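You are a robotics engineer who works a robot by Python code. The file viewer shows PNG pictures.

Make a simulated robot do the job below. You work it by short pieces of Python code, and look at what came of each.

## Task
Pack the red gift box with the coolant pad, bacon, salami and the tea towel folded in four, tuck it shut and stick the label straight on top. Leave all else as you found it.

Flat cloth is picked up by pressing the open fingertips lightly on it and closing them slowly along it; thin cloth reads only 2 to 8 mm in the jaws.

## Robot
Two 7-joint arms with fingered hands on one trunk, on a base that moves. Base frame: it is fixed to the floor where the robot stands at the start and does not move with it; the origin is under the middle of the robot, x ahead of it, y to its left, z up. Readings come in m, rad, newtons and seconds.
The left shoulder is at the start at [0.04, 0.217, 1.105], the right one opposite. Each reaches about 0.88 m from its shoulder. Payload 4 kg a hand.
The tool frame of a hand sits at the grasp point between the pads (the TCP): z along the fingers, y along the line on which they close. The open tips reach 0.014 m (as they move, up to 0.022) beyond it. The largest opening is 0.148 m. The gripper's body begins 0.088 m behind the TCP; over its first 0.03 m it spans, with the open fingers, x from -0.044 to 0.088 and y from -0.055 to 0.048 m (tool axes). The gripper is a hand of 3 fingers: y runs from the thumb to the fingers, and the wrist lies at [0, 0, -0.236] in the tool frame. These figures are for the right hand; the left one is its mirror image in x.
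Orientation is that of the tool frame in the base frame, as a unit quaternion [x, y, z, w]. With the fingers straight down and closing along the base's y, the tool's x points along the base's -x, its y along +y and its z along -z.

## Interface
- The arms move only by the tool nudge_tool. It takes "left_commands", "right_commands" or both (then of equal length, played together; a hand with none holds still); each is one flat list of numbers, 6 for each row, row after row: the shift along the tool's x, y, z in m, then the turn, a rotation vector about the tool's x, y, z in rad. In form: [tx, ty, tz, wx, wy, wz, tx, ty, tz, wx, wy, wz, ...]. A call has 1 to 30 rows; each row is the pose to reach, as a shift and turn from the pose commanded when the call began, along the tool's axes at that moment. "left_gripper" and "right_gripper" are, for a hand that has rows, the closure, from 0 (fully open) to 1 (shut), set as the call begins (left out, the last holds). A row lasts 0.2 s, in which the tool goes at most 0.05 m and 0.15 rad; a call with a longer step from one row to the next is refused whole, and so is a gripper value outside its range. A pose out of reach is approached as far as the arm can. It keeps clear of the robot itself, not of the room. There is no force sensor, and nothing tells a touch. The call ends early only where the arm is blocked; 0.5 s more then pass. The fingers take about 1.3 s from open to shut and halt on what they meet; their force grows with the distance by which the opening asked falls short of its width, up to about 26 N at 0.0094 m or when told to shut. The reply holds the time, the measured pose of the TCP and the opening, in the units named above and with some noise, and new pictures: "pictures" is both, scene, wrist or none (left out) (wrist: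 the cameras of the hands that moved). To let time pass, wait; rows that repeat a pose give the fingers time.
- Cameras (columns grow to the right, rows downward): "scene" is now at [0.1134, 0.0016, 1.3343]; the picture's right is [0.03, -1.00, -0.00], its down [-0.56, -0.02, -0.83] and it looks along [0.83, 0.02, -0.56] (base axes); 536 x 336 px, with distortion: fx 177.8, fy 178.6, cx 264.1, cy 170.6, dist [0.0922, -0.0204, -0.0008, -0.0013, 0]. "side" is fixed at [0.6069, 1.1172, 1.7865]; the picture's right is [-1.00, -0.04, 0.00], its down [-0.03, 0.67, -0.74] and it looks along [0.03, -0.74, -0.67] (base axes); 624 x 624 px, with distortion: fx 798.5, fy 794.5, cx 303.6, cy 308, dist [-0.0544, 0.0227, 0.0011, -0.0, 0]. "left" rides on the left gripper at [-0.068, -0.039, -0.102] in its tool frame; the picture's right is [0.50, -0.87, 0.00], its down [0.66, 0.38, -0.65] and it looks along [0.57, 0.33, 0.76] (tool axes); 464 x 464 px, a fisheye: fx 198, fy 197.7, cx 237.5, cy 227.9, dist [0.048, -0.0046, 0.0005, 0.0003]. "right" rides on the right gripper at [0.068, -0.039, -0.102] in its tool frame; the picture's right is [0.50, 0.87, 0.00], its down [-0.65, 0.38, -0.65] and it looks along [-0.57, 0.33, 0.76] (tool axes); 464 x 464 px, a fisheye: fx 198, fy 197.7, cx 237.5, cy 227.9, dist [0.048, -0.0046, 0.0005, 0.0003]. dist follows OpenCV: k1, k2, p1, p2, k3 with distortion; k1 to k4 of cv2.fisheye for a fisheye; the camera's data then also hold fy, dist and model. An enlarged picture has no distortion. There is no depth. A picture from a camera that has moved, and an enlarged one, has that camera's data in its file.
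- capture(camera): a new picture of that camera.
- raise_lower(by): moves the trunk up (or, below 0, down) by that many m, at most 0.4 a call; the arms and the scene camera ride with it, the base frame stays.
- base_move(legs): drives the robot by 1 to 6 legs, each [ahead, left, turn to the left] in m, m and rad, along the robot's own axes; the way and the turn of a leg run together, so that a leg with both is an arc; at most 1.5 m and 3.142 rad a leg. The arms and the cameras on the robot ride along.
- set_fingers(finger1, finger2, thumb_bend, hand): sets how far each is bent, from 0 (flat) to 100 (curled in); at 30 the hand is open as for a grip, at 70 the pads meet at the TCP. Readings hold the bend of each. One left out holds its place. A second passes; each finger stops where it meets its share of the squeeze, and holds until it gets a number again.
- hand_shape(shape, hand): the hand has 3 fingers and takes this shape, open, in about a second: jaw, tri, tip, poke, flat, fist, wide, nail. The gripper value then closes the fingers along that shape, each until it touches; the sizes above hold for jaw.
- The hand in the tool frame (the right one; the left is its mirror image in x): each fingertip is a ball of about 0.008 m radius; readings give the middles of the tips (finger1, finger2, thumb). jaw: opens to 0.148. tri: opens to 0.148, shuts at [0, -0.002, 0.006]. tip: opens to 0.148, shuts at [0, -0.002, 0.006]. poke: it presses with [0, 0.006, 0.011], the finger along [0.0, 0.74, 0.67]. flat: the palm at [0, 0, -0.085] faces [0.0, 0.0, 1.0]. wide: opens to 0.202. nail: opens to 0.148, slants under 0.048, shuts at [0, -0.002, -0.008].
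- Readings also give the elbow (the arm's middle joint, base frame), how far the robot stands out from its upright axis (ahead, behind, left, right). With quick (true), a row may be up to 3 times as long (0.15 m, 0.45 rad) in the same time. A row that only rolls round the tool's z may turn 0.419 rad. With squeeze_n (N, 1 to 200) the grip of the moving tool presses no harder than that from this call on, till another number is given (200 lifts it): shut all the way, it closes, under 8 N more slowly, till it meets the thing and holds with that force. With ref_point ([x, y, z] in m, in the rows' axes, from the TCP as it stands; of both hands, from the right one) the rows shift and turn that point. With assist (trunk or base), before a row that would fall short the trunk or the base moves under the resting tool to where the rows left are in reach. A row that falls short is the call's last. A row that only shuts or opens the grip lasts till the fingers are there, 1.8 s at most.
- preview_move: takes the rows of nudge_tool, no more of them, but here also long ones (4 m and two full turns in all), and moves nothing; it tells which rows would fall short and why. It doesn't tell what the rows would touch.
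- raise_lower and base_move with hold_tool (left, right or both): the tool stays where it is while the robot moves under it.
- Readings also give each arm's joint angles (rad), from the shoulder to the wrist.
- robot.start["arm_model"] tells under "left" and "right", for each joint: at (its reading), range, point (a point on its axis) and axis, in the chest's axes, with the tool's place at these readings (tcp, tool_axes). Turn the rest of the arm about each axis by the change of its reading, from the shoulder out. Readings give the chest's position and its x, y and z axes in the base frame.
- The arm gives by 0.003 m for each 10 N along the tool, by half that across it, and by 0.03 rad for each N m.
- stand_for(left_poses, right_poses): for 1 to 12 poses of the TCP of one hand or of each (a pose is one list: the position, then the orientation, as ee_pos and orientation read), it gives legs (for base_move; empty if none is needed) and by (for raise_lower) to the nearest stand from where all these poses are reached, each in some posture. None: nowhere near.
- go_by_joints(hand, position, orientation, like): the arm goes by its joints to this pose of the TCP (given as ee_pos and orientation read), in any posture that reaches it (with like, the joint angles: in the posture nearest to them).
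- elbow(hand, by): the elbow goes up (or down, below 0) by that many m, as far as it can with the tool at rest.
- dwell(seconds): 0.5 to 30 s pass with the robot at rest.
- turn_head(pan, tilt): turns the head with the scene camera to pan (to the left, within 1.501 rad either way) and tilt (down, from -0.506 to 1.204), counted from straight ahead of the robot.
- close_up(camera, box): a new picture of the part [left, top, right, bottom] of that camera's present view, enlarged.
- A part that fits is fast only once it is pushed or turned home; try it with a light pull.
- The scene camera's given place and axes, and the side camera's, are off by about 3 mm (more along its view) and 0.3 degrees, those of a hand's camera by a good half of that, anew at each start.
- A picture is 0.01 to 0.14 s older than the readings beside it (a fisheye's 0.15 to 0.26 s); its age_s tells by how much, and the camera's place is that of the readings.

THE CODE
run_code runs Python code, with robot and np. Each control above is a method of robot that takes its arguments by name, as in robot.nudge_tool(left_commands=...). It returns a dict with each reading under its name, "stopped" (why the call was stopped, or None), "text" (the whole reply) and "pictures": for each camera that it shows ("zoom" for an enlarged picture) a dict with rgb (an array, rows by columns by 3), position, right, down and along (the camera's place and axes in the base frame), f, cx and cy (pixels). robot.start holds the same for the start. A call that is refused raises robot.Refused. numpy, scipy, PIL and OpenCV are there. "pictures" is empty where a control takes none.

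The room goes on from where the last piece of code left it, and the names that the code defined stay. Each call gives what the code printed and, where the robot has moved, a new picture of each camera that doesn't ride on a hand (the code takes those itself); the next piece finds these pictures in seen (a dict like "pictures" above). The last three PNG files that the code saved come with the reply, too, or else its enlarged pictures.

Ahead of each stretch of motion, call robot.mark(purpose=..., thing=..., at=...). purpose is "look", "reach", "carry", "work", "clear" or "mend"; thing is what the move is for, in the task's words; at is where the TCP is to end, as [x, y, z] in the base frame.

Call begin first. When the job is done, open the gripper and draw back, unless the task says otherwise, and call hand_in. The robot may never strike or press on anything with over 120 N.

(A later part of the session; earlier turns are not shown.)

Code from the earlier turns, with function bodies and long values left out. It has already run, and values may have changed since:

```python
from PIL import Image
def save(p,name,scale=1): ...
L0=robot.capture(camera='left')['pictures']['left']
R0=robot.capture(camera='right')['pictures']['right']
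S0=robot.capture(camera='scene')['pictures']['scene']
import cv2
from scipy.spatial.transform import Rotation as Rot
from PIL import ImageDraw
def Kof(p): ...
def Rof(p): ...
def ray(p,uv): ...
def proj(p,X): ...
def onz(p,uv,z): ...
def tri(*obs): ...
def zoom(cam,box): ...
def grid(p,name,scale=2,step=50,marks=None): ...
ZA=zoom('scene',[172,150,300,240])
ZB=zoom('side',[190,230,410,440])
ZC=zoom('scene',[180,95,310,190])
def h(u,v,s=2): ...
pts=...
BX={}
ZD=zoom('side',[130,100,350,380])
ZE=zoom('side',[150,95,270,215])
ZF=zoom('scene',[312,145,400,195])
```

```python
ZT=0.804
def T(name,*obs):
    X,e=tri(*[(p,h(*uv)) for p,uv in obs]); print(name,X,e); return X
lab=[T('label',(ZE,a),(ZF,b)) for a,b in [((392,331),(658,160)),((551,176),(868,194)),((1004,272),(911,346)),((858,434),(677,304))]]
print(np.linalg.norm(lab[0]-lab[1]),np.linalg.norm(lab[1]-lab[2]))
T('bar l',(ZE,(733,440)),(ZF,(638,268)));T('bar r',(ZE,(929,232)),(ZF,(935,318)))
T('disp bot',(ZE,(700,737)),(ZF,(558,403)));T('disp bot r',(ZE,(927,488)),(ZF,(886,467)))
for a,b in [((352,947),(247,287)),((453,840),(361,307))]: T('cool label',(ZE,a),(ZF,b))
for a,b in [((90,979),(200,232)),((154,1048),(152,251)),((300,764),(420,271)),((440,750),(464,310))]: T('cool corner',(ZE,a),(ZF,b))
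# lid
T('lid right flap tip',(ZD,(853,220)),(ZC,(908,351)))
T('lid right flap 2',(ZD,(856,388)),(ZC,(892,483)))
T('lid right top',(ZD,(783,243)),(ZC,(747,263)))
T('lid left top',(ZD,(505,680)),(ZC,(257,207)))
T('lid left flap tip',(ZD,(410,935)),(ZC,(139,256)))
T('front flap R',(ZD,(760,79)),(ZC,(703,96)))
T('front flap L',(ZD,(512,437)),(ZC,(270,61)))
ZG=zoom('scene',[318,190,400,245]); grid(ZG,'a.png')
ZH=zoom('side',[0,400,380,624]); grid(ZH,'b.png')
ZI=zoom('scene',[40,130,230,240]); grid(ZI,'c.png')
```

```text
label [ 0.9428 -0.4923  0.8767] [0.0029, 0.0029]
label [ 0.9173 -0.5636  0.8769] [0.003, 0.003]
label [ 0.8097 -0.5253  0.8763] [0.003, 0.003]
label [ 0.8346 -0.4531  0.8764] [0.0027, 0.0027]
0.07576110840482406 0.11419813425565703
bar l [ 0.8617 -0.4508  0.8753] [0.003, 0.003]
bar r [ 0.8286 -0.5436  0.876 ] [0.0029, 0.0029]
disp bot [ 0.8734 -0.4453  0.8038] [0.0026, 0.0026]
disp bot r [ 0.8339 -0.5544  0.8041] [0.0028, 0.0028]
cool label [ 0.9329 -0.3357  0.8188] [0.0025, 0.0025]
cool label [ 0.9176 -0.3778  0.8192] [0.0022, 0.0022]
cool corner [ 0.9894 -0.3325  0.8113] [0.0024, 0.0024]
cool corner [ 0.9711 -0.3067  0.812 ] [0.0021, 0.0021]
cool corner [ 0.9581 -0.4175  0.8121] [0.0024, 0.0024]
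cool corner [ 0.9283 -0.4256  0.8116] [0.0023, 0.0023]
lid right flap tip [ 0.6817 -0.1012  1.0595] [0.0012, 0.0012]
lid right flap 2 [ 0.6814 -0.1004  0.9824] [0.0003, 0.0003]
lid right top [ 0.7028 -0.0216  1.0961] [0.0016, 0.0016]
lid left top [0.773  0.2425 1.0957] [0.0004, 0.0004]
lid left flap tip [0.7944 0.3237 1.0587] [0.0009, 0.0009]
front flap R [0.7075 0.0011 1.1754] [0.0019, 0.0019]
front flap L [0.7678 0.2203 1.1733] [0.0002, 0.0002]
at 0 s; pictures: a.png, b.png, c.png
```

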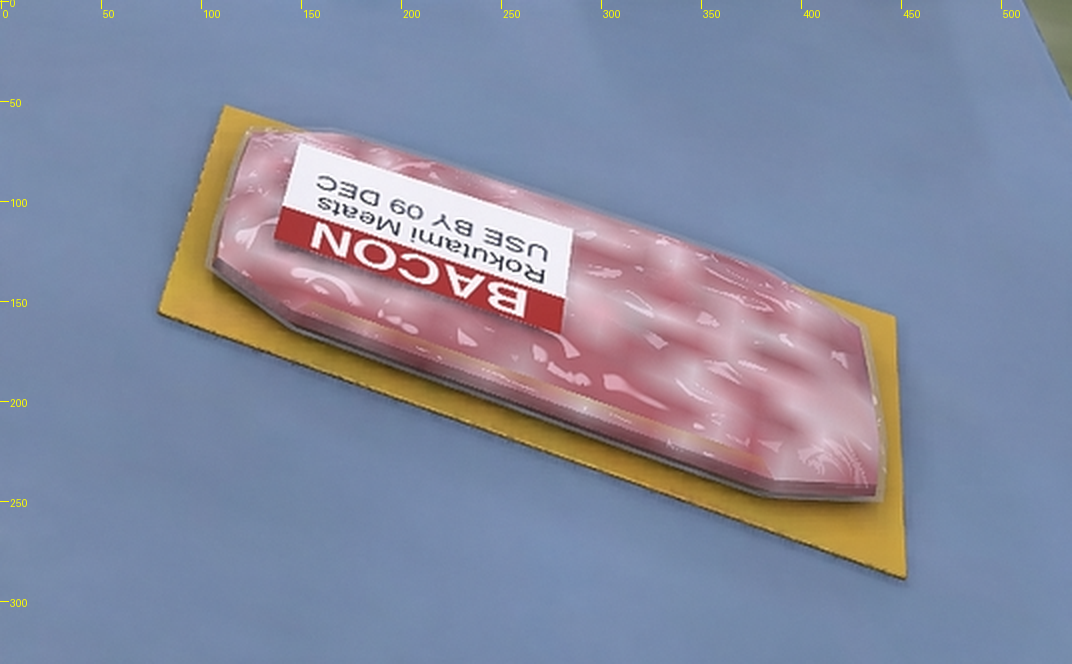

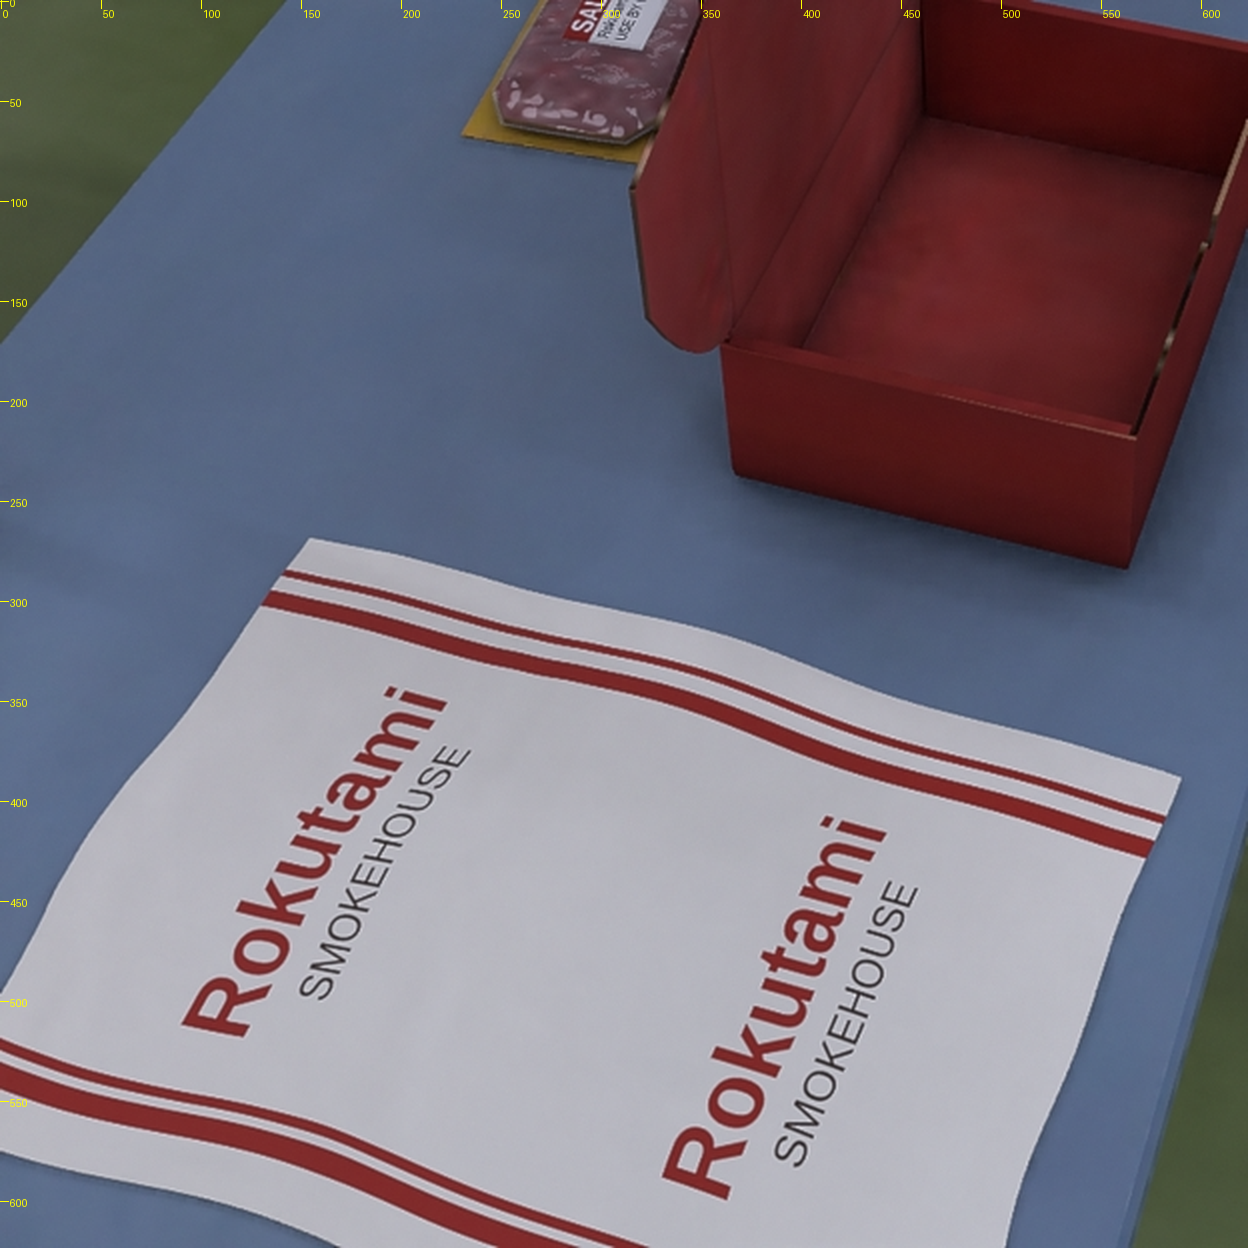

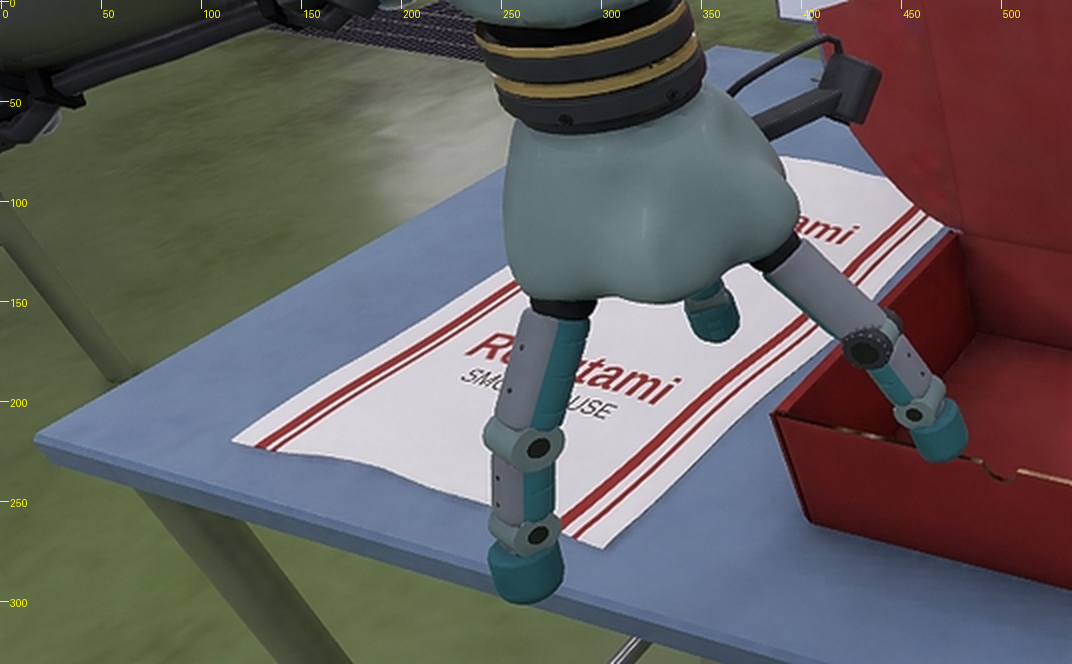

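```python
yaw=np.arctan2(-(0.0758),0.2864); print(np.degrees(yaw))
U=np.array([np.cos(yaw),np.sin(yaw),0]); V=np.array([-np.sin(yaw),np.cos(yaw),0]); W=np.array([0,0,1.])
OB=(BX['FLb']+BX['FRb'])/2; OB[2]=ZT
def B(X): X=np.array(X)-OB; return np.array([X@U,X@V,X@W])
def fromB(b): return OB+b[0]*U+b[1]*V+b[2]*W
print('OB',OB)
for k in BX: print(k,B(BX[k]))
bac=[T('bacon',(ZG,a),(ZD,b)) for a,b in [((226,105),(839,498)),((895,316),(1037,293)),((906,578),(1229,349)),((158,313),(1041,564))]]
print([B(b) for b in bac],np.linalg.norm(bac[0]-bac[1]),np.linalg.norm(bac[1]-bac[2]))
for a,b in [((300,143),(919,456)),((573,229),(1003,369)),((561,334),(1089,396)),((274,240),(1010,485))]: T('bacon label',(ZG,a),(ZD,b))
for nm,p,uv in [('towel near right',ZH,(1181,777)),('towel far right',ZH,(310,538)),('towel near right',ZI,(603,548)),('towel near left',ZI,(231,440)),('table corner',ZI,(34,437)),('table far left',ZI,(715,46)),('sal far left',ZD,(177,862)),('sal far right',ZD,(321,614)),('sal near right',ZC,(914,602)),('sal far right',ZC,(921,509))]:
    X=onz(p,h(*uv),ZT+0.001); print(nm,X,B(X))
def topview(p,z,c,size,res=0.001,name=None,ax=None):
    ax=ax or (U,V)
    n=(int(size[0]/res),int(size[1]/res))
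    a=(n[0]/2-np.arange(n[0]))*res; b=(n[1]/2-np.arange(n[1]))*res
    A,Bb=np.meshgrid(a,b,indexing='ij')
    X=np.array([c[0],c[1],z])+A[...,None]*ax[0]+Bb[...,None]*ax[1]
    uv=proj(p,X.reshape(-1,3)).reshape(n[0],n[1],2).astype(np.float32)
    return cv2.remap(p['rgb'],uv[...,0],uv[...,1],cv2.INTER_CUBIC)
def topB(p,z,ur,vr,res=0.001,name='a.png',step=0.05):
    c=fromB([(ur[0]+ur[1])/2,(vr[0]+vr[1])/2,0])
    im=Image.fromarray(topview(p,ZT+z,c,(ur[1]-ur[0],vr[1]-vr[0]),res)); d=ImageDraw.Draw(im,'RGBA')
    for u in np.arange(np.ceil(ur[0]/step)*step,ur[1],step):
        y=(ur[1]-u)/res; d.line([(0,y),(im.width,y)],fill=(255,255,0,70)); d.text((2,y),'%.2f'%u,fill=(255,255,0))
    for v in np.arange(np.ceil(vr[0]/step)*step,vr[1],step):
        x=(vr[1]-v)/res; d.line([(x,0),(x,im.height)],fill=(255,255,0,70)); d.text((x+2,2),'%.2f'%v,fill=(255,255,0))
    if name: im.save(name)
    return im
SD0=robot.start['pictures']['side']
topB(SD0,0.001,(-0.15,0.75),(-0.8,0.8),0.00125,'a.png',0.1)
topB(S0,0.001,(-0.15,0.75),(-0.8,0.8),0.00125,'b.png',0.1)
```

```text
-14.82428047403194
OB [0.5423 0.1638 0.804 ]
FLt [-0.0005  0.1478  0.0941]
FRt [-0.0005 -0.1484  0.0944]
FLb [ 0.0002  0.1477 -0.0001]
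FRb [-0.0002 -0.1477  0.0005]
BLt [0.2047 0.148  0.0927]
BRt [ 0.203  -0.1495  0.0932]
notchR [ 0.0002 -0.0117  0.0921]
notchL [0.0008 0.0107 0.0925]
bacon [ 0.7001 -0.2722  0.8044] [0.0019, 0.0019]
bacon [ 0.6079 -0.4581  0.8046] [0.0028, 0.0028]
bacon [ 0.5095 -0.4089  0.8052] [0.0027, 0.0027]
bacon [ 0.6021 -0.2234  0.8043] [0.0019, 0.0019]
[array([ 0.264 , -0.3812,  0.0004]), array([ 0.2225, -0.5844,  0.0006]), array([ 0.1148, -0.562 ,  0.0012]), array([ 0.1569, -0.359 ,  0.0003])] 0.20745700732280214 0.10995320397665403
bacon label [ 0.662  -0.2826  0.8226] [0.002, 0.002]
bacon label [ 0.6236 -0.3573  0.8239] [0.0023, 0.0023]
bacon label [ 0.5808 -0.3367  0.8227] [0.0025, 0.0025]
bacon label [ 0.6178 -0.261   0.8221] [0.0022, 0.0022]
towel near right [0.555  0.4277 0.805 ] [-0.0552  0.2584  0.001 ]
towel far right [0.981  0.3068 0.805 ] [0.3875 0.2505 0.001 ]
towel near right [0.5561 0.4255 0.805 ] [-0.0537  0.2565  0.001 ]
towel near left [0.642  0.7321 0.805 ] [-0.0491  0.5749  0.001 ]
table corner [0.6411 0.8707 0.805 ] [-0.0854  0.7086  0.001 ]
table far left [1.3113 0.6997 0.805 ] [0.6063 0.7148 0.001 ]
sal far left [0.9663 0.0041 0.805 ] [ 0.4507 -0.0459  0.001 ]
sal far right [ 0.9344 -0.1717  0.805 ] [ 0.4648 -0.2241  0.001 ]
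sal near right [ 0.812  -0.1482  0.805 ] [ 0.3406 -0.2326  0.001 ]
sal far right [ 0.9298 -0.1692  0.805 ] [ 0.4598 -0.2228  0.001 ]
at 0 s; pictures: a.png, b.png
```

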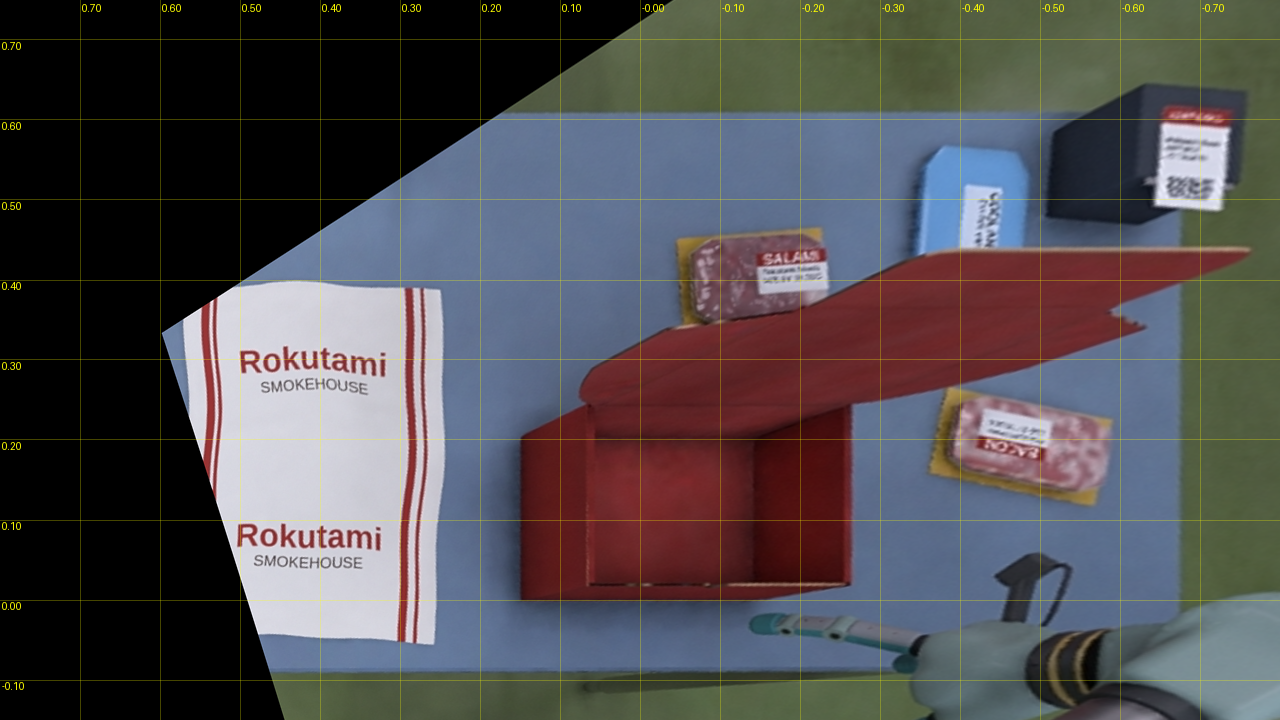

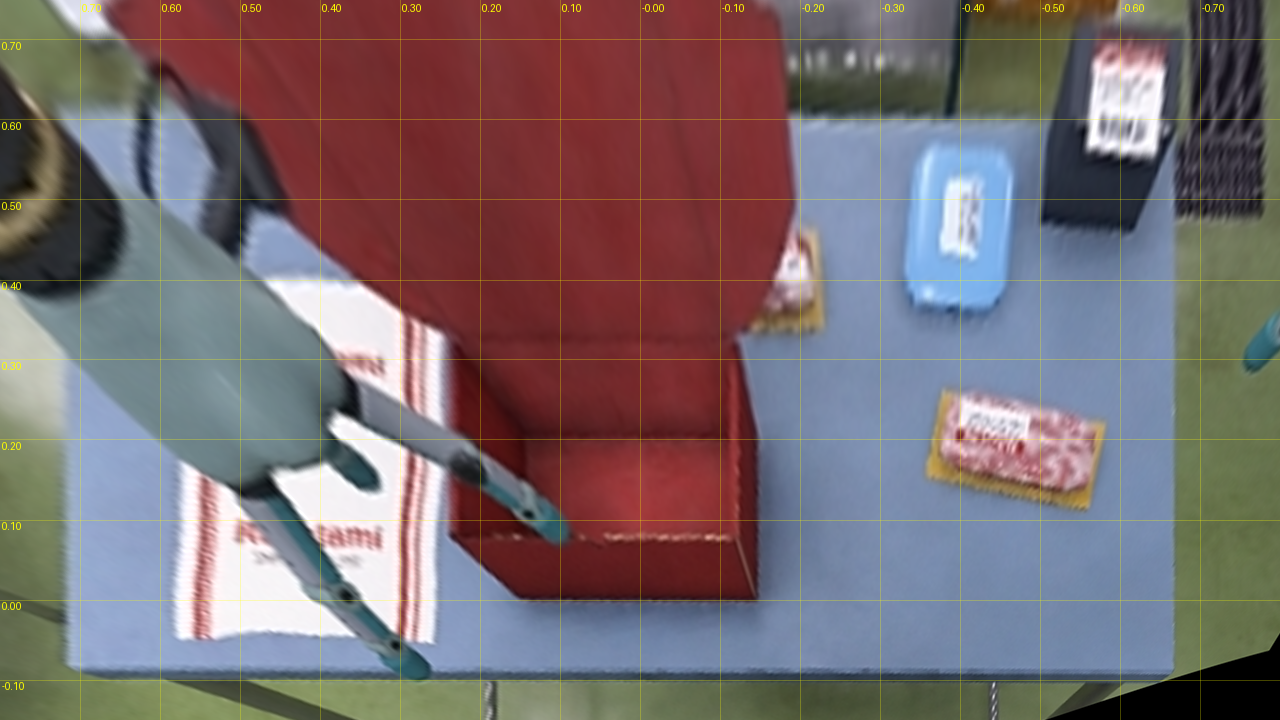

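```python
ZJ=zoom('side',[380,140,624,624]); grid(ZJ,'a.png')
ZK=zoom('scene',[100,200,480,336]); grid(ZK,'b.png')
print('robot in B',B([0,0,0]))
def Rdown(psi):
    # fingers down, tool y along direction at angle psi (rad) from box +u axis (ccw)
    y=np.cos(psi)*U+np.sin(psi)*V; z=-W; x=np.cross(y,z)
    return np.c_[x,y,z]
def pose(p,R): return list(map(float,p))+list(map(float,Rot.from_matrix(R).as_quat()))
P=[pose(fromB([0.46,-0.40,0.015]),Rdown(np.pi/2)),pose(fromB([0.395,-0.14,0.015]),Rdown(0)),pose(fromB([0.19,-0.47,0.015]),Rdown(0)),pose(fromB([0.1,0,0.015]),Rdown(0)),pose(fromB([0.1,0,0.2]),Rdown(0))]
r=robot.stand_for(right_poses=P); print(r['text'])
print(B([0.1134,0.0016,1.3343]))
```

```text
robot in B [-0.4824 -0.2971 -0.804 ]
legs: [[0.225, 0.0, 0.0], [0.0, 0.0, 1.047]]
by: -0.1
[-0.3732 -0.2665  0.5303]
at 0 s; pictures: scene, side, a.png, b.png
```

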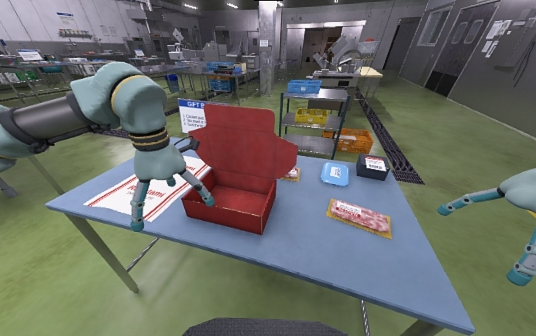

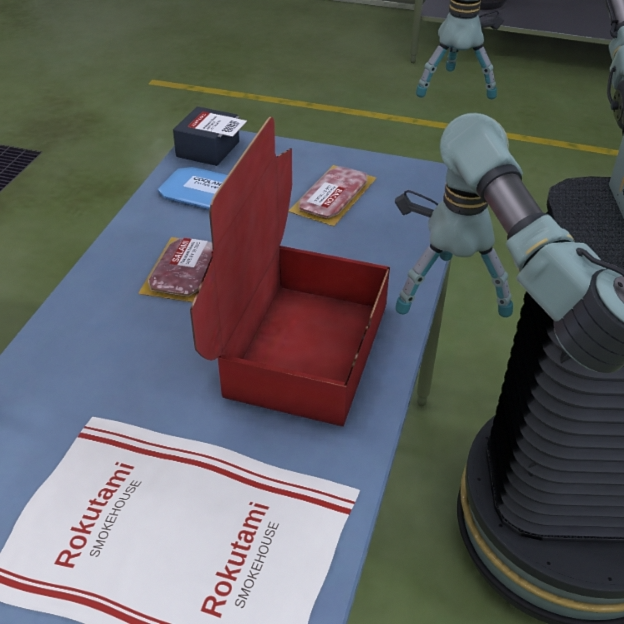

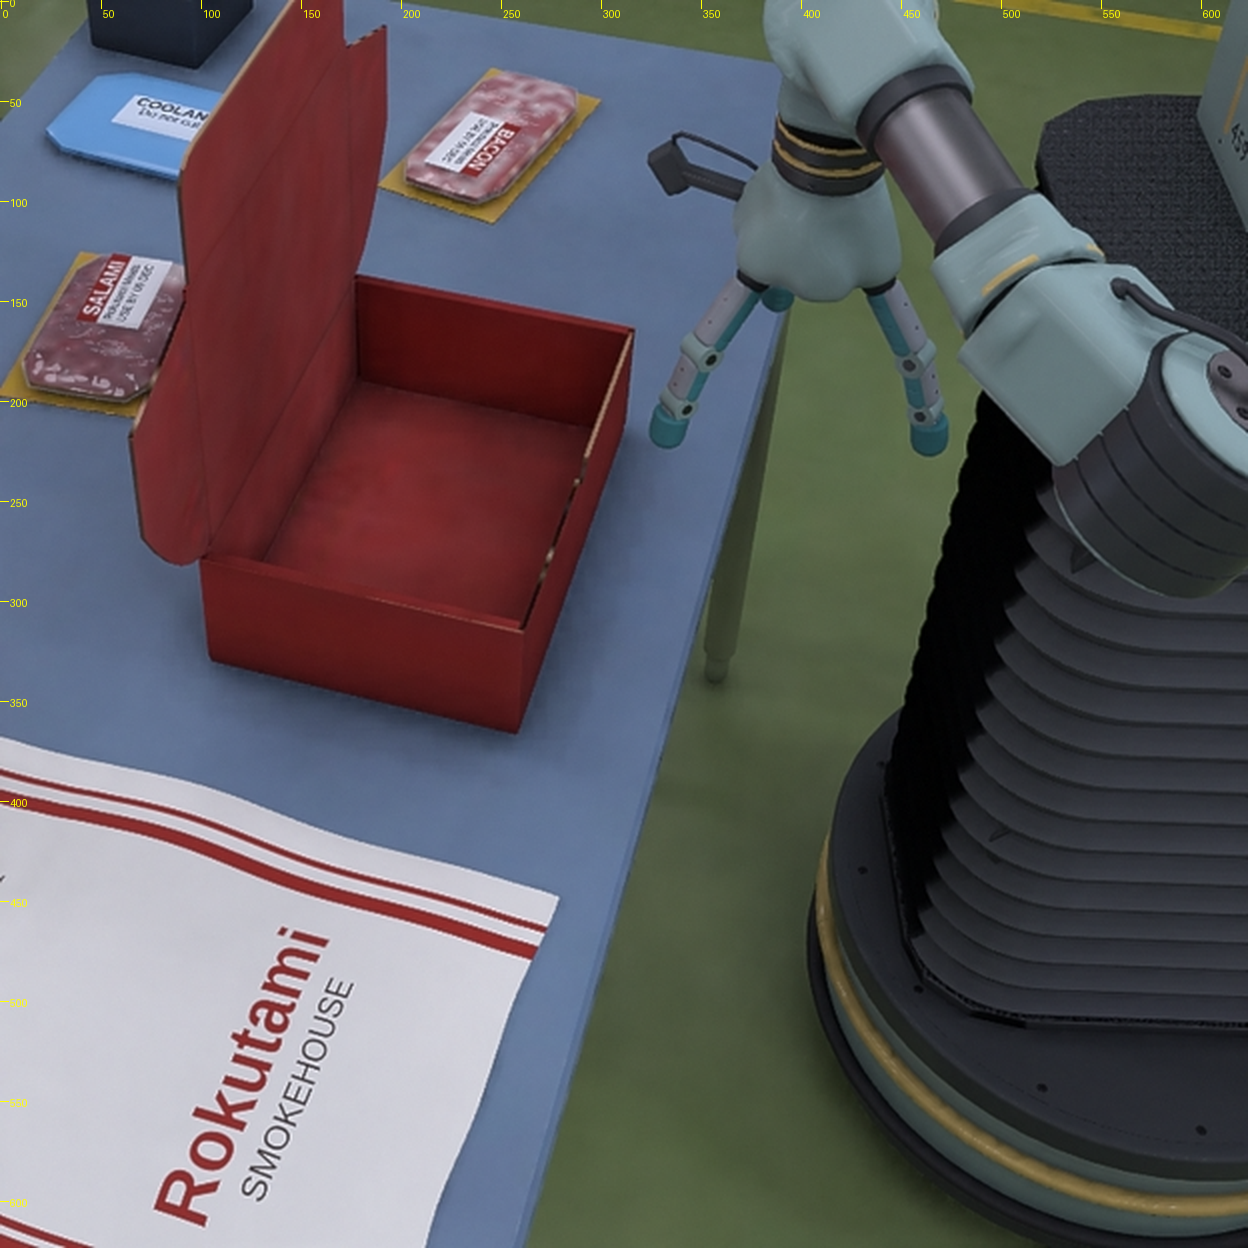

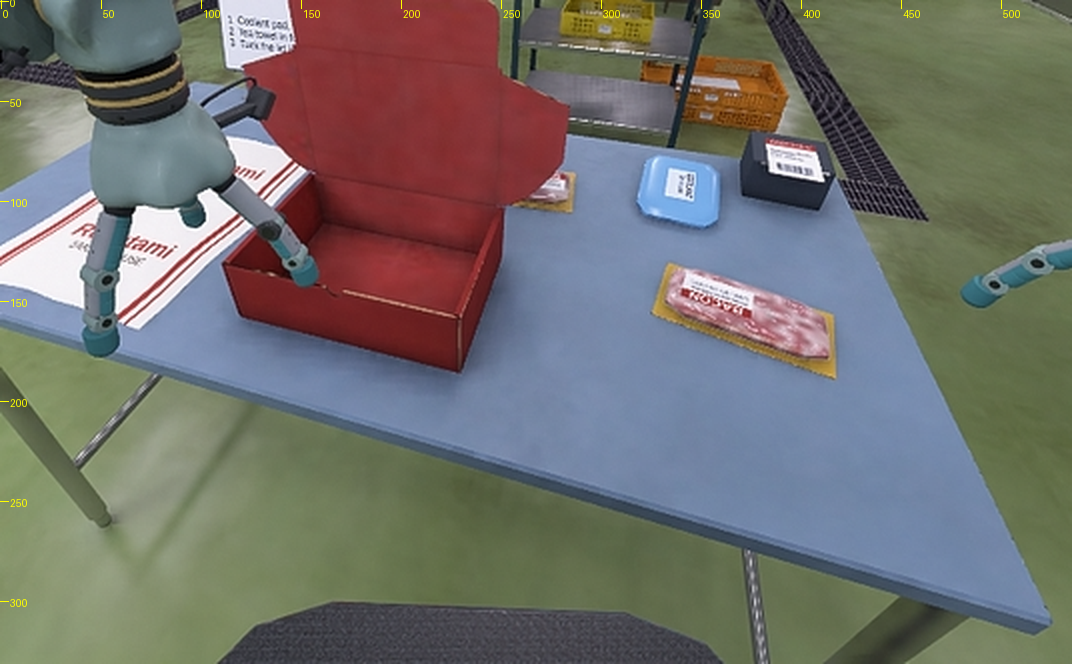

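```python
for z in [0.8,0.85,0.9,0.95]:
    print(z,'scene',[onz(ZK,h(*uv),z)[:2] for uv in [(333,602),(627,612),(255,625),(695,645)]],'side',[onz(ZJ,h(*uv),z)[:2] for uv in [(1037,165),(1045,122),(1085,101),(1125,95)]])
for z in [0.15,0.2,0.25]: print(z,[onz(ZJ,h(*uv),z)[:2] for uv in [(885,790),(910,950),(965,1005),(1020,1020),(808,940)]])
print('leg',B(onz(ZJ,h(716,683),0)))
AM=robot.start['arm_model']
def rotm(a,t): return Rot.from_rotvec(np.array(a)/np.linalg.norm(a)*t).as_matrix()
def fk(side,q,full=False):
    m=AM[side]; R=np.eye(3); t=np.zeros(3); P=[];A=[]
    for i in range(7):
        p=R@np.array(m['point'][i])+t; a=R@np.array(m['axis'][i]); a/=np.linalg.norm(a); P.append(p);A.append(a)
        Ri=rotm(a,q[i]-m['at'][i]); R=Ri@R; t=Ri@(t-p)+p
    tcp=R@np.array(m['tcp'])+t; Rt=R@np.array(m['tool_axes']).T
    return (tcp,Rt,np.array(P),np.array(A)) if full else (tcp,Rt)
for s in ['left','right']:
    m=AM[s]; P=np.array(m['point']); print(s,np.linalg.norm(P[3]-P[1]),np.linalg.norm(P[5]-P[3]),np.linalg.norm(np.array(m['tcp'])-P[5]))
    q=np.array(m['at']);q[3]=0.035; a=fk(s,q,True); print(np.linalg.norm(a[2][5]-a[2][1]))
```

```text
0.8 scene [array([0.284 , 0.1177]), array([ 0.284 , -0.1225]), array([0.2671, 0.1764]), array([ 0.2644, -0.1709])] side [array([ 0.1417, -0.3369]), array([ 0.1226, -0.4037]), array([ 0.0809, -0.4391]), array([ 0.0432, -0.4505])]
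0.85 scene [array([0.268 , 0.1068]), array([ 0.2681, -0.1109]), array([0.2527, 0.16  ]), array([ 0.2502, -0.1547])] side [array([ 0.1653, -0.2632]), array([ 0.1472, -0.3266]), array([ 0.1075, -0.3602]), array([ 0.0718, -0.3711])]
0.9 scene [array([0.2521, 0.096 ]), array([ 0.2521, -0.0993]), array([0.2384, 0.1437]), array([ 0.2361, -0.1386])] side [array([ 0.1889, -0.1895]), array([ 0.1717, -0.2495]), array([ 0.1342, -0.2813]), array([ 0.1004, -0.2916])]
0.95 scene [array([0.2361, 0.0851]), array([ 0.2361, -0.0877]), array([0.224 , 0.1273]), array([ 0.222 , -0.1225])] side [array([ 0.2124, -0.1158]), array([ 0.1963, -0.1724]), array([ 0.1608, -0.2024]), array([ 0.1289, -0.2121])]
0.15 [array([ 0.1906, -0.1753]), array([0.1911, 0.0127]), array([0.1486, 0.0697]), array([0.1008, 0.0831]), array([0.2858, 0.0059])]
0.2 [array([ 0.2033, -0.1358]), array([0.2038, 0.0465]), array([0.1626, 0.1017]), array([0.1163, 0.1147]), array([0.2956, 0.0398])]
0.25 [array([ 0.216 , -0.0963]), array([0.2165, 0.0802]), array([0.1766, 0.1337]), array([0.1318, 0.1463]), array([0.3055, 0.0738])]
leg [-0.0521 -0.6393 -0.804 ]
left 0.3664591791727968 0.2794075338998574 0.23560418077784614
0.6439704707046177
right 0.3665199858125066 0.27943403514962173 0.23570424264319045
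0.6440599826021959
at 0 s; pictures: none, as the robot has not moved
```

```python
ZL=zoom('side',[130,225,230,315]); grid(ZL,'c.png')
i1=topB(ZF,0.008,(0.33,0.60),(-0.50,-0.30),0.0005,None,0.02)
i2=topB(ZD,0.008,(0.33,0.60),(-0.50,-0.30),0.0005,None,0.02)
i3=topB(ZL,0.008,(0.28,0.55),(-0.26,-0.02),0.0005,None,0.02)
def cat(ims,name,vert=False):
    ims=[Image.fromarray(i) if isinstance(i,np.ndarray) else i for i in ims]
    if vert:
        o=Image.new('RGB',(max(i.width for i in ims),sum(i.height for i in ims)));y=0
        for i in ims: o.paste(i,(0,y));y+=i.height
    else:
        o=Image.new('RGB',(sum(i.width for i in ims),max(i.height for i in ims)));x=0
        for i in ims: o.paste(i,(x,0));x+=i.width
    o.save(name)
cat([i1,i2,i3],'a.png')
cat([topB(ZG,0.008,(0.09,0.29),(-0.61,-0.33),0.0005,None,0.02),topB(ZD,0.008,(0.09,0.29),(-0.61,-0.33),0.0005,None,0.02)],'b.png')
```

```text
at 0 s; pictures: c.png, a.png, b.png
```

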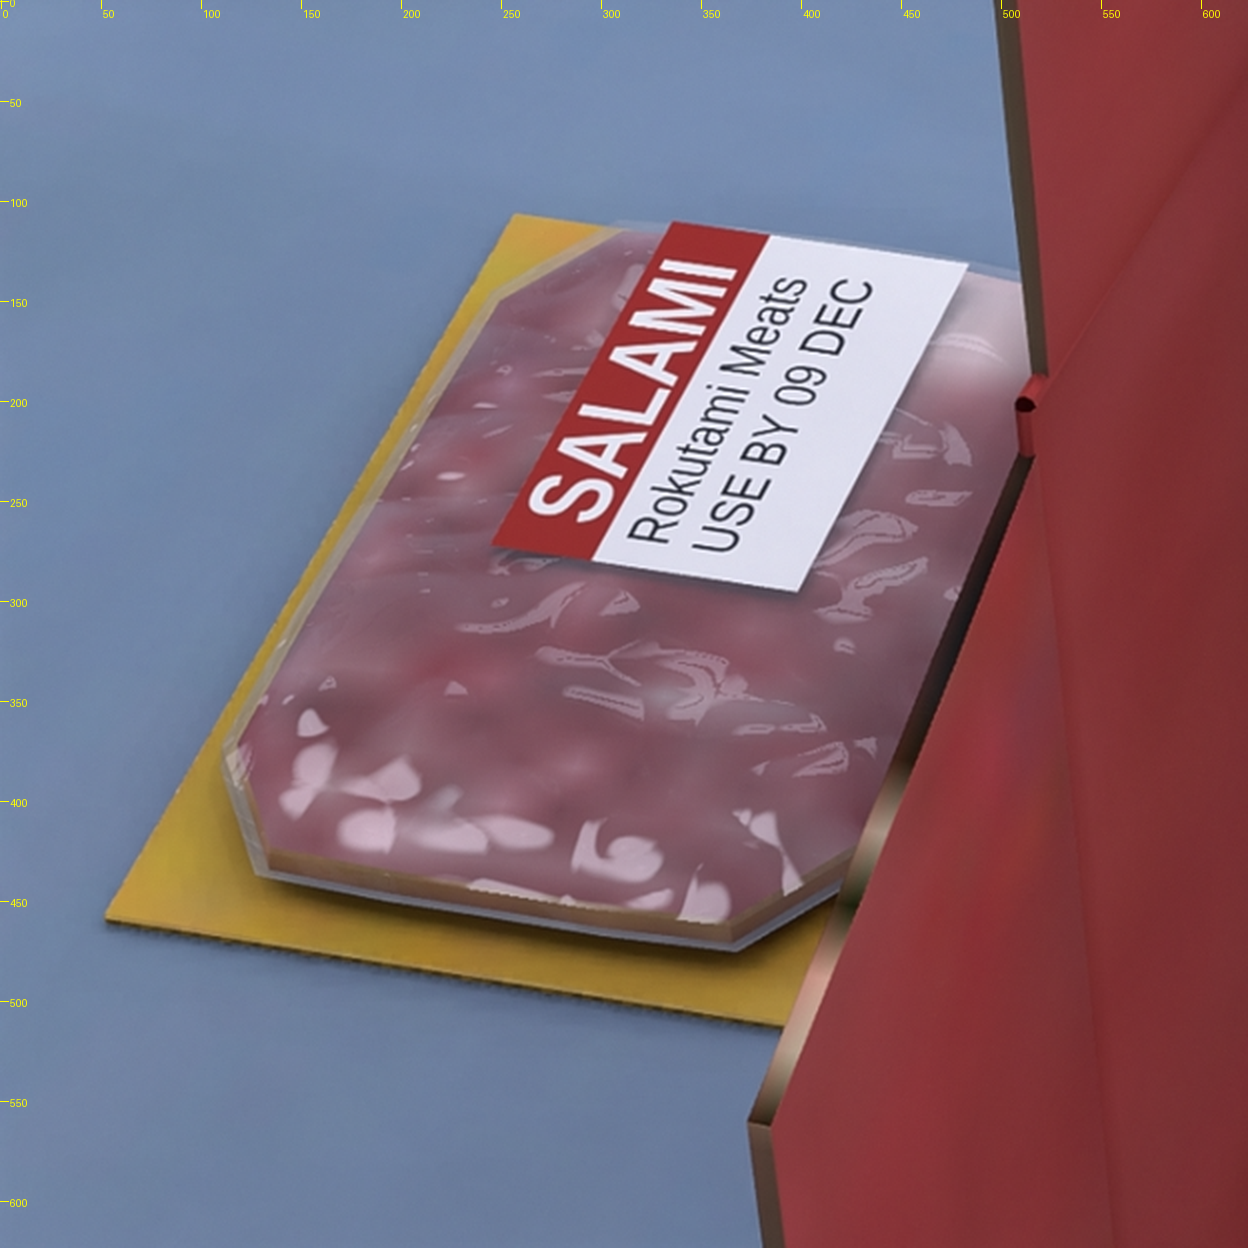

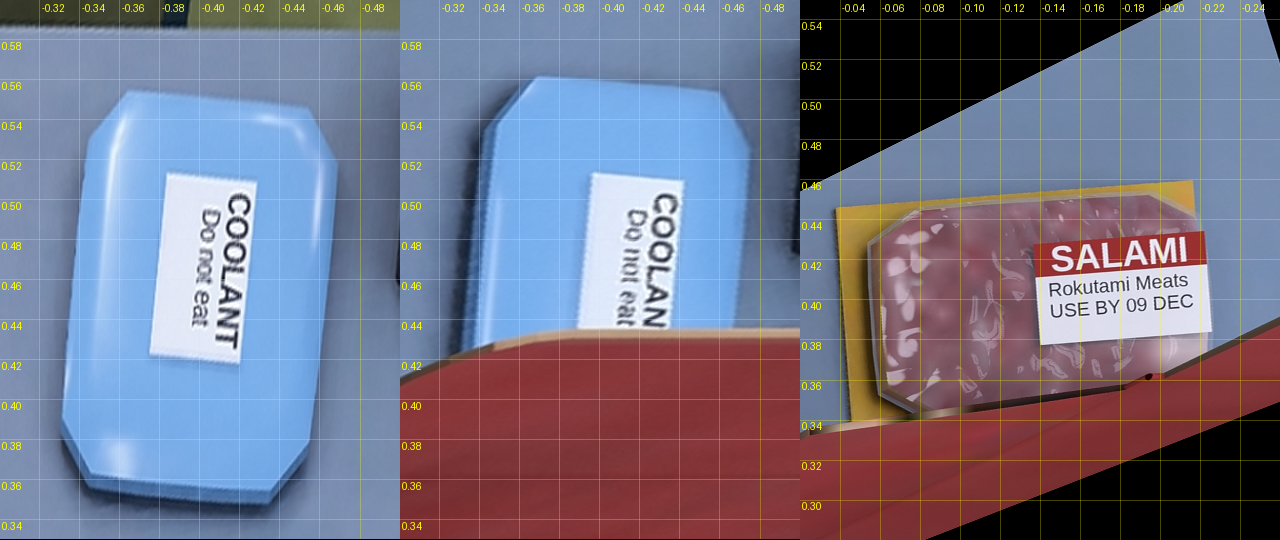

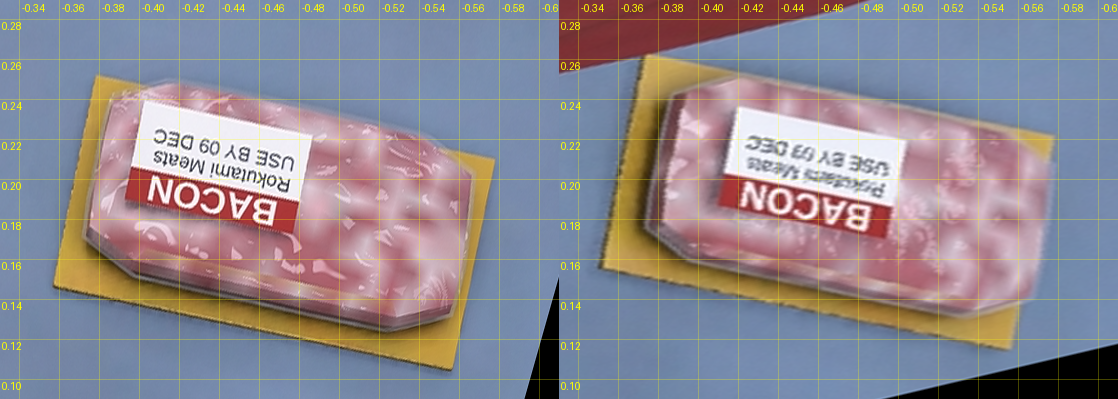

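```python
from scipy.spatial.transform import Slerp
from scipy.ndimage import gaussian_filter1d
last=dict(robot.start); CMD={}
def meas(s,r=None):
    r=r or last
    return np.array(r[s+'_ee_pos']),Rot.from_quat(r[s+'_orientation']).as_matrix()
def sync(*ss):
    for s in (ss or ('left','right')): CMD[s]=meas(s)
sync()
def upd(r):
    for k,v in r.items():
        if k not in('pictures',): last[k]=v
    return r
MB=np.c_[U,V,W]
def tips(s,r=None):
    r=r or last; p,R=meas(s,r); return np.array([B(p+R@np.array(t)) for t in r[s+'_fingertips']])
def st(s=None):
    for s in ([s] if s else ['left','right']):
        p,R=meas(s); e=Rot.from_matrix(CMD[s][1].T@R).as_rotvec()
        print(s,'tcpB',B(p),'err',MB.T@(p-CMD[s][0]),'rot',e,'w',last[s+'_width'],last[s+'_shape'],last[s+'_bend'],'q',last[s+'_joint angles'],'elb',B(last[s+'_elbow']))
        print('   tips',tips(s).round(4).tolist())
    x,y,hd=last['robot x, y, heading']; print('t',last['t'],'base',B([x,y,ZT])[:2],round(np.degrees(hd-yaw),1),'chest z',last['chest position'][2],'stopped',last.get('stopped'))
def rows_of(s,poses):
    p0,R0=CMD[s]; out=[]
    for p,R in poses: out+=list(R0.T@(p-p0))+list(Rot.from_matrix(R0.T@R).as_rotvec())
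    return [float(x) for x in out]
def smooth_path(start,wps,v=0.04,w=0.12,blend=0.03,ease=True,n=None):
    # start: (p,R) world; wps: list of (pB,R) ; returns world poses, one for each row
    P=[start[0]]+[fromB(p) for p,_ in wps]; Rs=Rot.from_matrix(np.array([start[1]]+[R for _,R in wps]))
    d=[max(np.linalg.norm(P[i+1]-P[i]),(Rs[i].inv()*Rs[i+1]).magnitude()*v/w,1e-5) for i in range(len(wps))]
    s=np.r_[0,np.cumsum(d)]; N=600; ss=np.linspace(0,s[-1],N)
    PP=np.array([np.interp(ss,s,np.array(P)[:,k]) for k in range(3)]).T
    Q=Slerp(s,Rs)(np.clip(ss,0,s[-1])).as_quat()
    for i in range(1,N):
        if Q[i]@Q[i-1]<0: Q[i]*=-1
    if len(wps)>1 and blend>0:
        sg=min(blend/2/(s[-1]/N),N/8); k=int(4*sg)+1
        def sm(A):
            E=np.r_[2*A[0]-A[k:0:-1],A,2*A[-1]-A[-2:-k-2:-1]]
            return gaussian_filter1d(E,sg,axis=0)[k:-k]
        PP=sm(PP);Q=sm(Q)
    m=n or max(1,int(np.ceil(s[-1]/v))+(2 if ease and s[-1]>v*0.75 else 0))
    wt=np.ones(m)
    if ease and m>=5: wt[0]=wt[-1]=0.35; wt[1]=wt[-2]=0.75
    elif ease and m>=3: wt[0]=wt[-1]=0.55
    f=np.cumsum(wt)/wt.sum()*(N-1)
    out=[]
    for x in f:
        i=min(int(x),N-2);a=x-i
        out.append((PP[i]*(1-a)+PP[i+1]*a,Rot.from_quat(Q[i]*(1-a)+Q[i+1]*a).as_matrix()))
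    out[-1]=(P[-1],Rs[-1].as_matrix())
    return out
def play(left=None,right=None,lg=None,rg=None,pictures=None,**kw):
    n=max(len(left or []),len(right or []))
    pl={s:(list(x)+[x[-1]]*(n-len(x))) for s,x in(('left',left),('right',right)) if x}
    r=None
    k=int(np.ceil(n/30)); sz=int(np.ceil(n/k))
    for i in range(0,n,sz):
        a=dict(kw)
        for s in pl: a[s+'_commands']=rows_of(s,pl[s][i:i+sz])
        if i==0:
            if lg is not None: a['left_gripper']=float(lg)
            if rg is not None: a['right_gripper']=float(rg)
        if pictures and i+sz>=n: a['pictures']=pictures
        r=upd(robot.nudge_tool(**a))
        if r['stopped'] or 'short' in r['text']:
            print('!!',r['text']); sync(*pl.keys()); break
        for s in pl: CMD[s]=pl[s][i:i+sz][-1]
    return r
def go(s,wps,g=None,pictures=None,v=0.04,w=0.12,blend=0.03,ease=True,**kw):
    return play(**{s:smooth_path(CMD[s],wps,v,w,blend,ease),s[0]+'g':g},pictures=pictures,**kw)
def prev(s,poses):
    idx=np.unique(np.linspace(0,len(poses)-1,min(len(poses),30)).round().astype(int))
    r=robot.preview_move(**{s+'_commands':rows_of(s,[poses[i] for i in idx])}); print(r['text'])
def mark(purpose,thing,atB): robot.mark(purpose=purpose,thing=thing,at=[round(float(x),3) for x in fromB(atB)])
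def chestT(base=None,z=None):
    if base is None: return np.array(last['chest position']),np.array(last['chest axes']).T
    p=fromB([base[0],base[1],0]); p[2]=z or last['chest position'][2]
    return p,rotm([0,0,1],np.radians(base[2])+yaw)
def ik(s,p,R,q0,ch,qpref=None,it=60):
    cp,cR=ch; pt=cR.T@(p-cp); Rt=cR.T@R; q=np.array(q0,float); lo,hi=np.array(AM[s]['range']).T
    for _ in range(it):
        t,Rc,P,A=fk(s,q,True); e=np.r_[pt-t,0.3*Rot.from_matrix(Rt@Rc.T).as_rotvec()]
        if np.linalg.norm(e)<2e-4: break
        J=np.r_[np.cross(A,t-P).T,0.3*A.T]
        dq=J.T@np.linalg.solve(J@J.T+1e-4*np.eye(6),e)
        m=np.abs(dq).max()
        if m>0.2: dq*=0.2/m
        q=np.clip(q+dq,lo,hi)
    t,Rc,P,A=fk(s,q,True)
    return q,np.linalg.norm(e),np.array([B(cp+cR@x) for x in P])
def sim(s,poses,q,ch,every=5):
    for i,(p,R) in enumerate(poses):
        q,e,P=ik(s,p,R,q,ch)
        if i%every==0 or i==len(poses)-1 or e>0.002: print(i,B(p).round(3),q.round(2),'err %.3f'%e,'elb',P[3].round(2))
    return q
D=np.radians
q=np.array(last['right_joint angles']); ch=chestT()
p1=smooth_path(CMD['right'],[([0.13,-0.50,0.19],Rdown(D(95)))]); q=sim('right',p1,q,ch,50)
for a in np.linspace(0,1,10):
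    ch=chestT((-0.482+a*0.127,-0.297,14.8+a*40)); q,e,P=ik('right',*p1[-1],q,ch)
print(q,e,P[1],P[3])
cur=p1[-1]
for wps in [[([0.457,-0.38,0.08],Rdown(D(85))),([0.457,-0.38,0.01],Rdown(D(85)))],[([0.4,-0.38,0.16],Rdown(D(90))),([0.05,-0.35,0.16],Rdown(D(150))),([0.08,0,0.16],Rdown(D(180))),([0.08,0,0.01],Rdown(D(180)))],
  [([0.08,0,0.16],Rdown(D(180))),([0.05,-0.3,0.16],Rdown(D(175))),([0.175,-0.47,0.01],Rdown(D(168)))],[([0.17,-0.4,0.16],Rdown(D(180))),([0.38,-0.35,0.1],Rdown(D(184))),([0.378,-0.14,0.01],Rdown(D(184)))]]:
    pp=smooth_path(cur,wps); q=sim('right',pp,q,ch,8); cur=pp[-1]; print()
```

```text
0 [-0.012 -0.626  0.218] [-0.19  2.14  0.19  1.91 -1.53  1.63  1.49] err 0.000 elb [-0.25 -0.77  0.5 ]
7 [ 0.13 -0.5   0.19] [-0.81  2.51  0.55  1.4  -1.3   1.5   1.65] err 0.000 elb [-0.11 -0.63  0.49]
[ 0.905   2.4282 -0.9772  2.2851 -1.6009  1.6067  1.9156] 7.09167387656868e-05 [-0.1578 -0.3918  0.3019] [-0.0593 -0.6995  0.4751]
0 [ 0.142 -0.496  0.186] [ 0.89  2.39 -0.97  2.26 -1.61  1.6   1.93] err 0.000 elb [-0.05 -0.7   0.47]
8 [ 0.412 -0.397  0.095] [-0.55  1.8   0.31  1.18 -1.81  1.7   1.75] err 0.000 elb [ 0.17 -0.54  0.36]
12 [ 0.457 -0.38   0.01 ] [-1.15  2.02  0.31  0.79 -1.13  1.34  1.6 ] err 0.007 elb [ 0.2  -0.44  0.34]

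0 [ 0.452 -0.38   0.023] [-1.08  2.01  0.27  0.85 -1.18  1.35  1.63] err 0.000 elb [ 0.2  -0.45  0.35]
8 [ 0.248 -0.367  0.16 ] [ 0.25  2.08 -0.45  1.95 -1.59  1.49  1.77] err 0.000 elb [ 0.1  -0.59  0.47]
13 [ 0.059 -0.347  0.16 ] [ 0.41  2.14 -0.33  2.51 -1.58  1.42  1.85] err 0.048 elb [ 0.07 -0.61  0.49]
14 [ 0.053 -0.317  0.16 ] [ 0.19  2.1  -0.08  2.51 -1.58  1.42  1.91] err 0.044 elb [ 0.1  -0.58  0.49]
15 [ 0.056 -0.278  0.16 ] [-0.09  2.14  0.17  2.51 -1.56  1.36  1.95] err 0.016 elb [ 0.12 -0.53  0.5 ]
16 [ 0.059 -0.24   0.16 ] [-0.28  2.22  0.32  2.47 -1.52  1.29  1.95] err 0.000 elb [ 0.13 -0.48  0.51]
24 [0.08  0.    0.091] [-1.14  2.57  0.99  1.77 -1.66  1.41  1.58] err 0.000 elb [ 0.16 -0.25  0.42]
25 [0.08  0.    0.053] [-1.15  2.57  0.9   1.77 -1.64  1.27  1.64] err 0.019 elb [ 0.16 -0.25  0.42]
26 [0.08  0.    0.024] [-1.15  2.57  0.83  1.77 -1.63  1.17  1.69] err 0.039 elb [ 0.16 -0.25  0.41]
27 [0.08 0.   0.01] [-1.15  2.57  0.81  1.76 -1.62  1.12  1.71] err 0.050 elb [ 0.16 -0.25  0.41]

0 [ 0.08  -0.     0.024] [-1.15  2.57  0.83  1.77 -1.63  1.17  1.69] err 0.039 elb [ 0.16 -0.25  0.41]
1 [ 0.08  -0.     0.053] [-1.15  2.57  0.9   1.77 -1.64  1.27  1.64] err 0.019 elb [ 0.16 -0.25  0.42]
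8 [ 0.063 -0.165  0.16 ] [-0.79  2.18  0.93  2.29 -1.69  1.59  1.67] err 0.000 elb [ 0.18 -0.41  0.45]
11 [ 0.052 -0.282  0.16 ] [-0.49  1.81  0.81  2.51 -1.8   1.89  1.57] err 0.021 elb [ 0.17 -0.54  0.39]
12 [ 0.06  -0.313  0.148] [-0.38  1.64  0.75  2.51 -1.94  2.11  1.42] err 0.033 elb [ 0.16 -0.57  0.34]
13 [ 0.079 -0.339  0.125] [-0.37  1.43  0.77  2.51 -2.22  2.42  1.13] err 0.025 elb [ 0.15 -0.59  0.27]
14 [ 0.098 -0.365  0.103] [-0.55  1.29  0.93  2.51 -2.47  2.6   0.84] err 0.012 elb [ 0.12 -0.62  0.22]
16 [ 0.135 -0.416  0.057] [-0.82  1.09  1.1   2.42 -2.66  2.55  0.54] err 0.000 elb [ 0.06 -0.67  0.19]
19 [ 0.175 -0.47   0.01 ] [-0.9   0.95  1.09  2.23 -2.71  2.38  0.36] err 0.000 elb [ 0.02 -0.69  0.17]

0 [ 0.175 -0.464  0.022] [-0.91  0.97  1.12  2.24 -2.7   2.41  0.36] err 0.000 elb [ 0.02 -0.69  0.18]
8 [ 0.304 -0.368  0.122] [-0.93  1.52  1.14  1.74 -2.37  2.25  0.22] err 0.000 elb [ 0.15 -0.59  0.3 ]
15 [ 0.378 -0.179  0.027] [-1.15  2.25  0.52  1.12 -1.32  1.28  0.47] err 0.004 elb [ 0.2  -0.36  0.38]
16 [ 0.378 -0.152  0.015] [-1.15  2.39  0.33  1.04 -1.03  1.18  0.4 ] err 0.018 elb [ 0.19 -0.32  0.39]
17 [ 0.378 -0.14   0.01 ] [-1.15  2.48  0.21  1.   -0.84  1.13  0.34] err 0.028 elb [ 0.18 -0.29  0.39]
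at 0 s; pictures: none, as the robot has not moved
```

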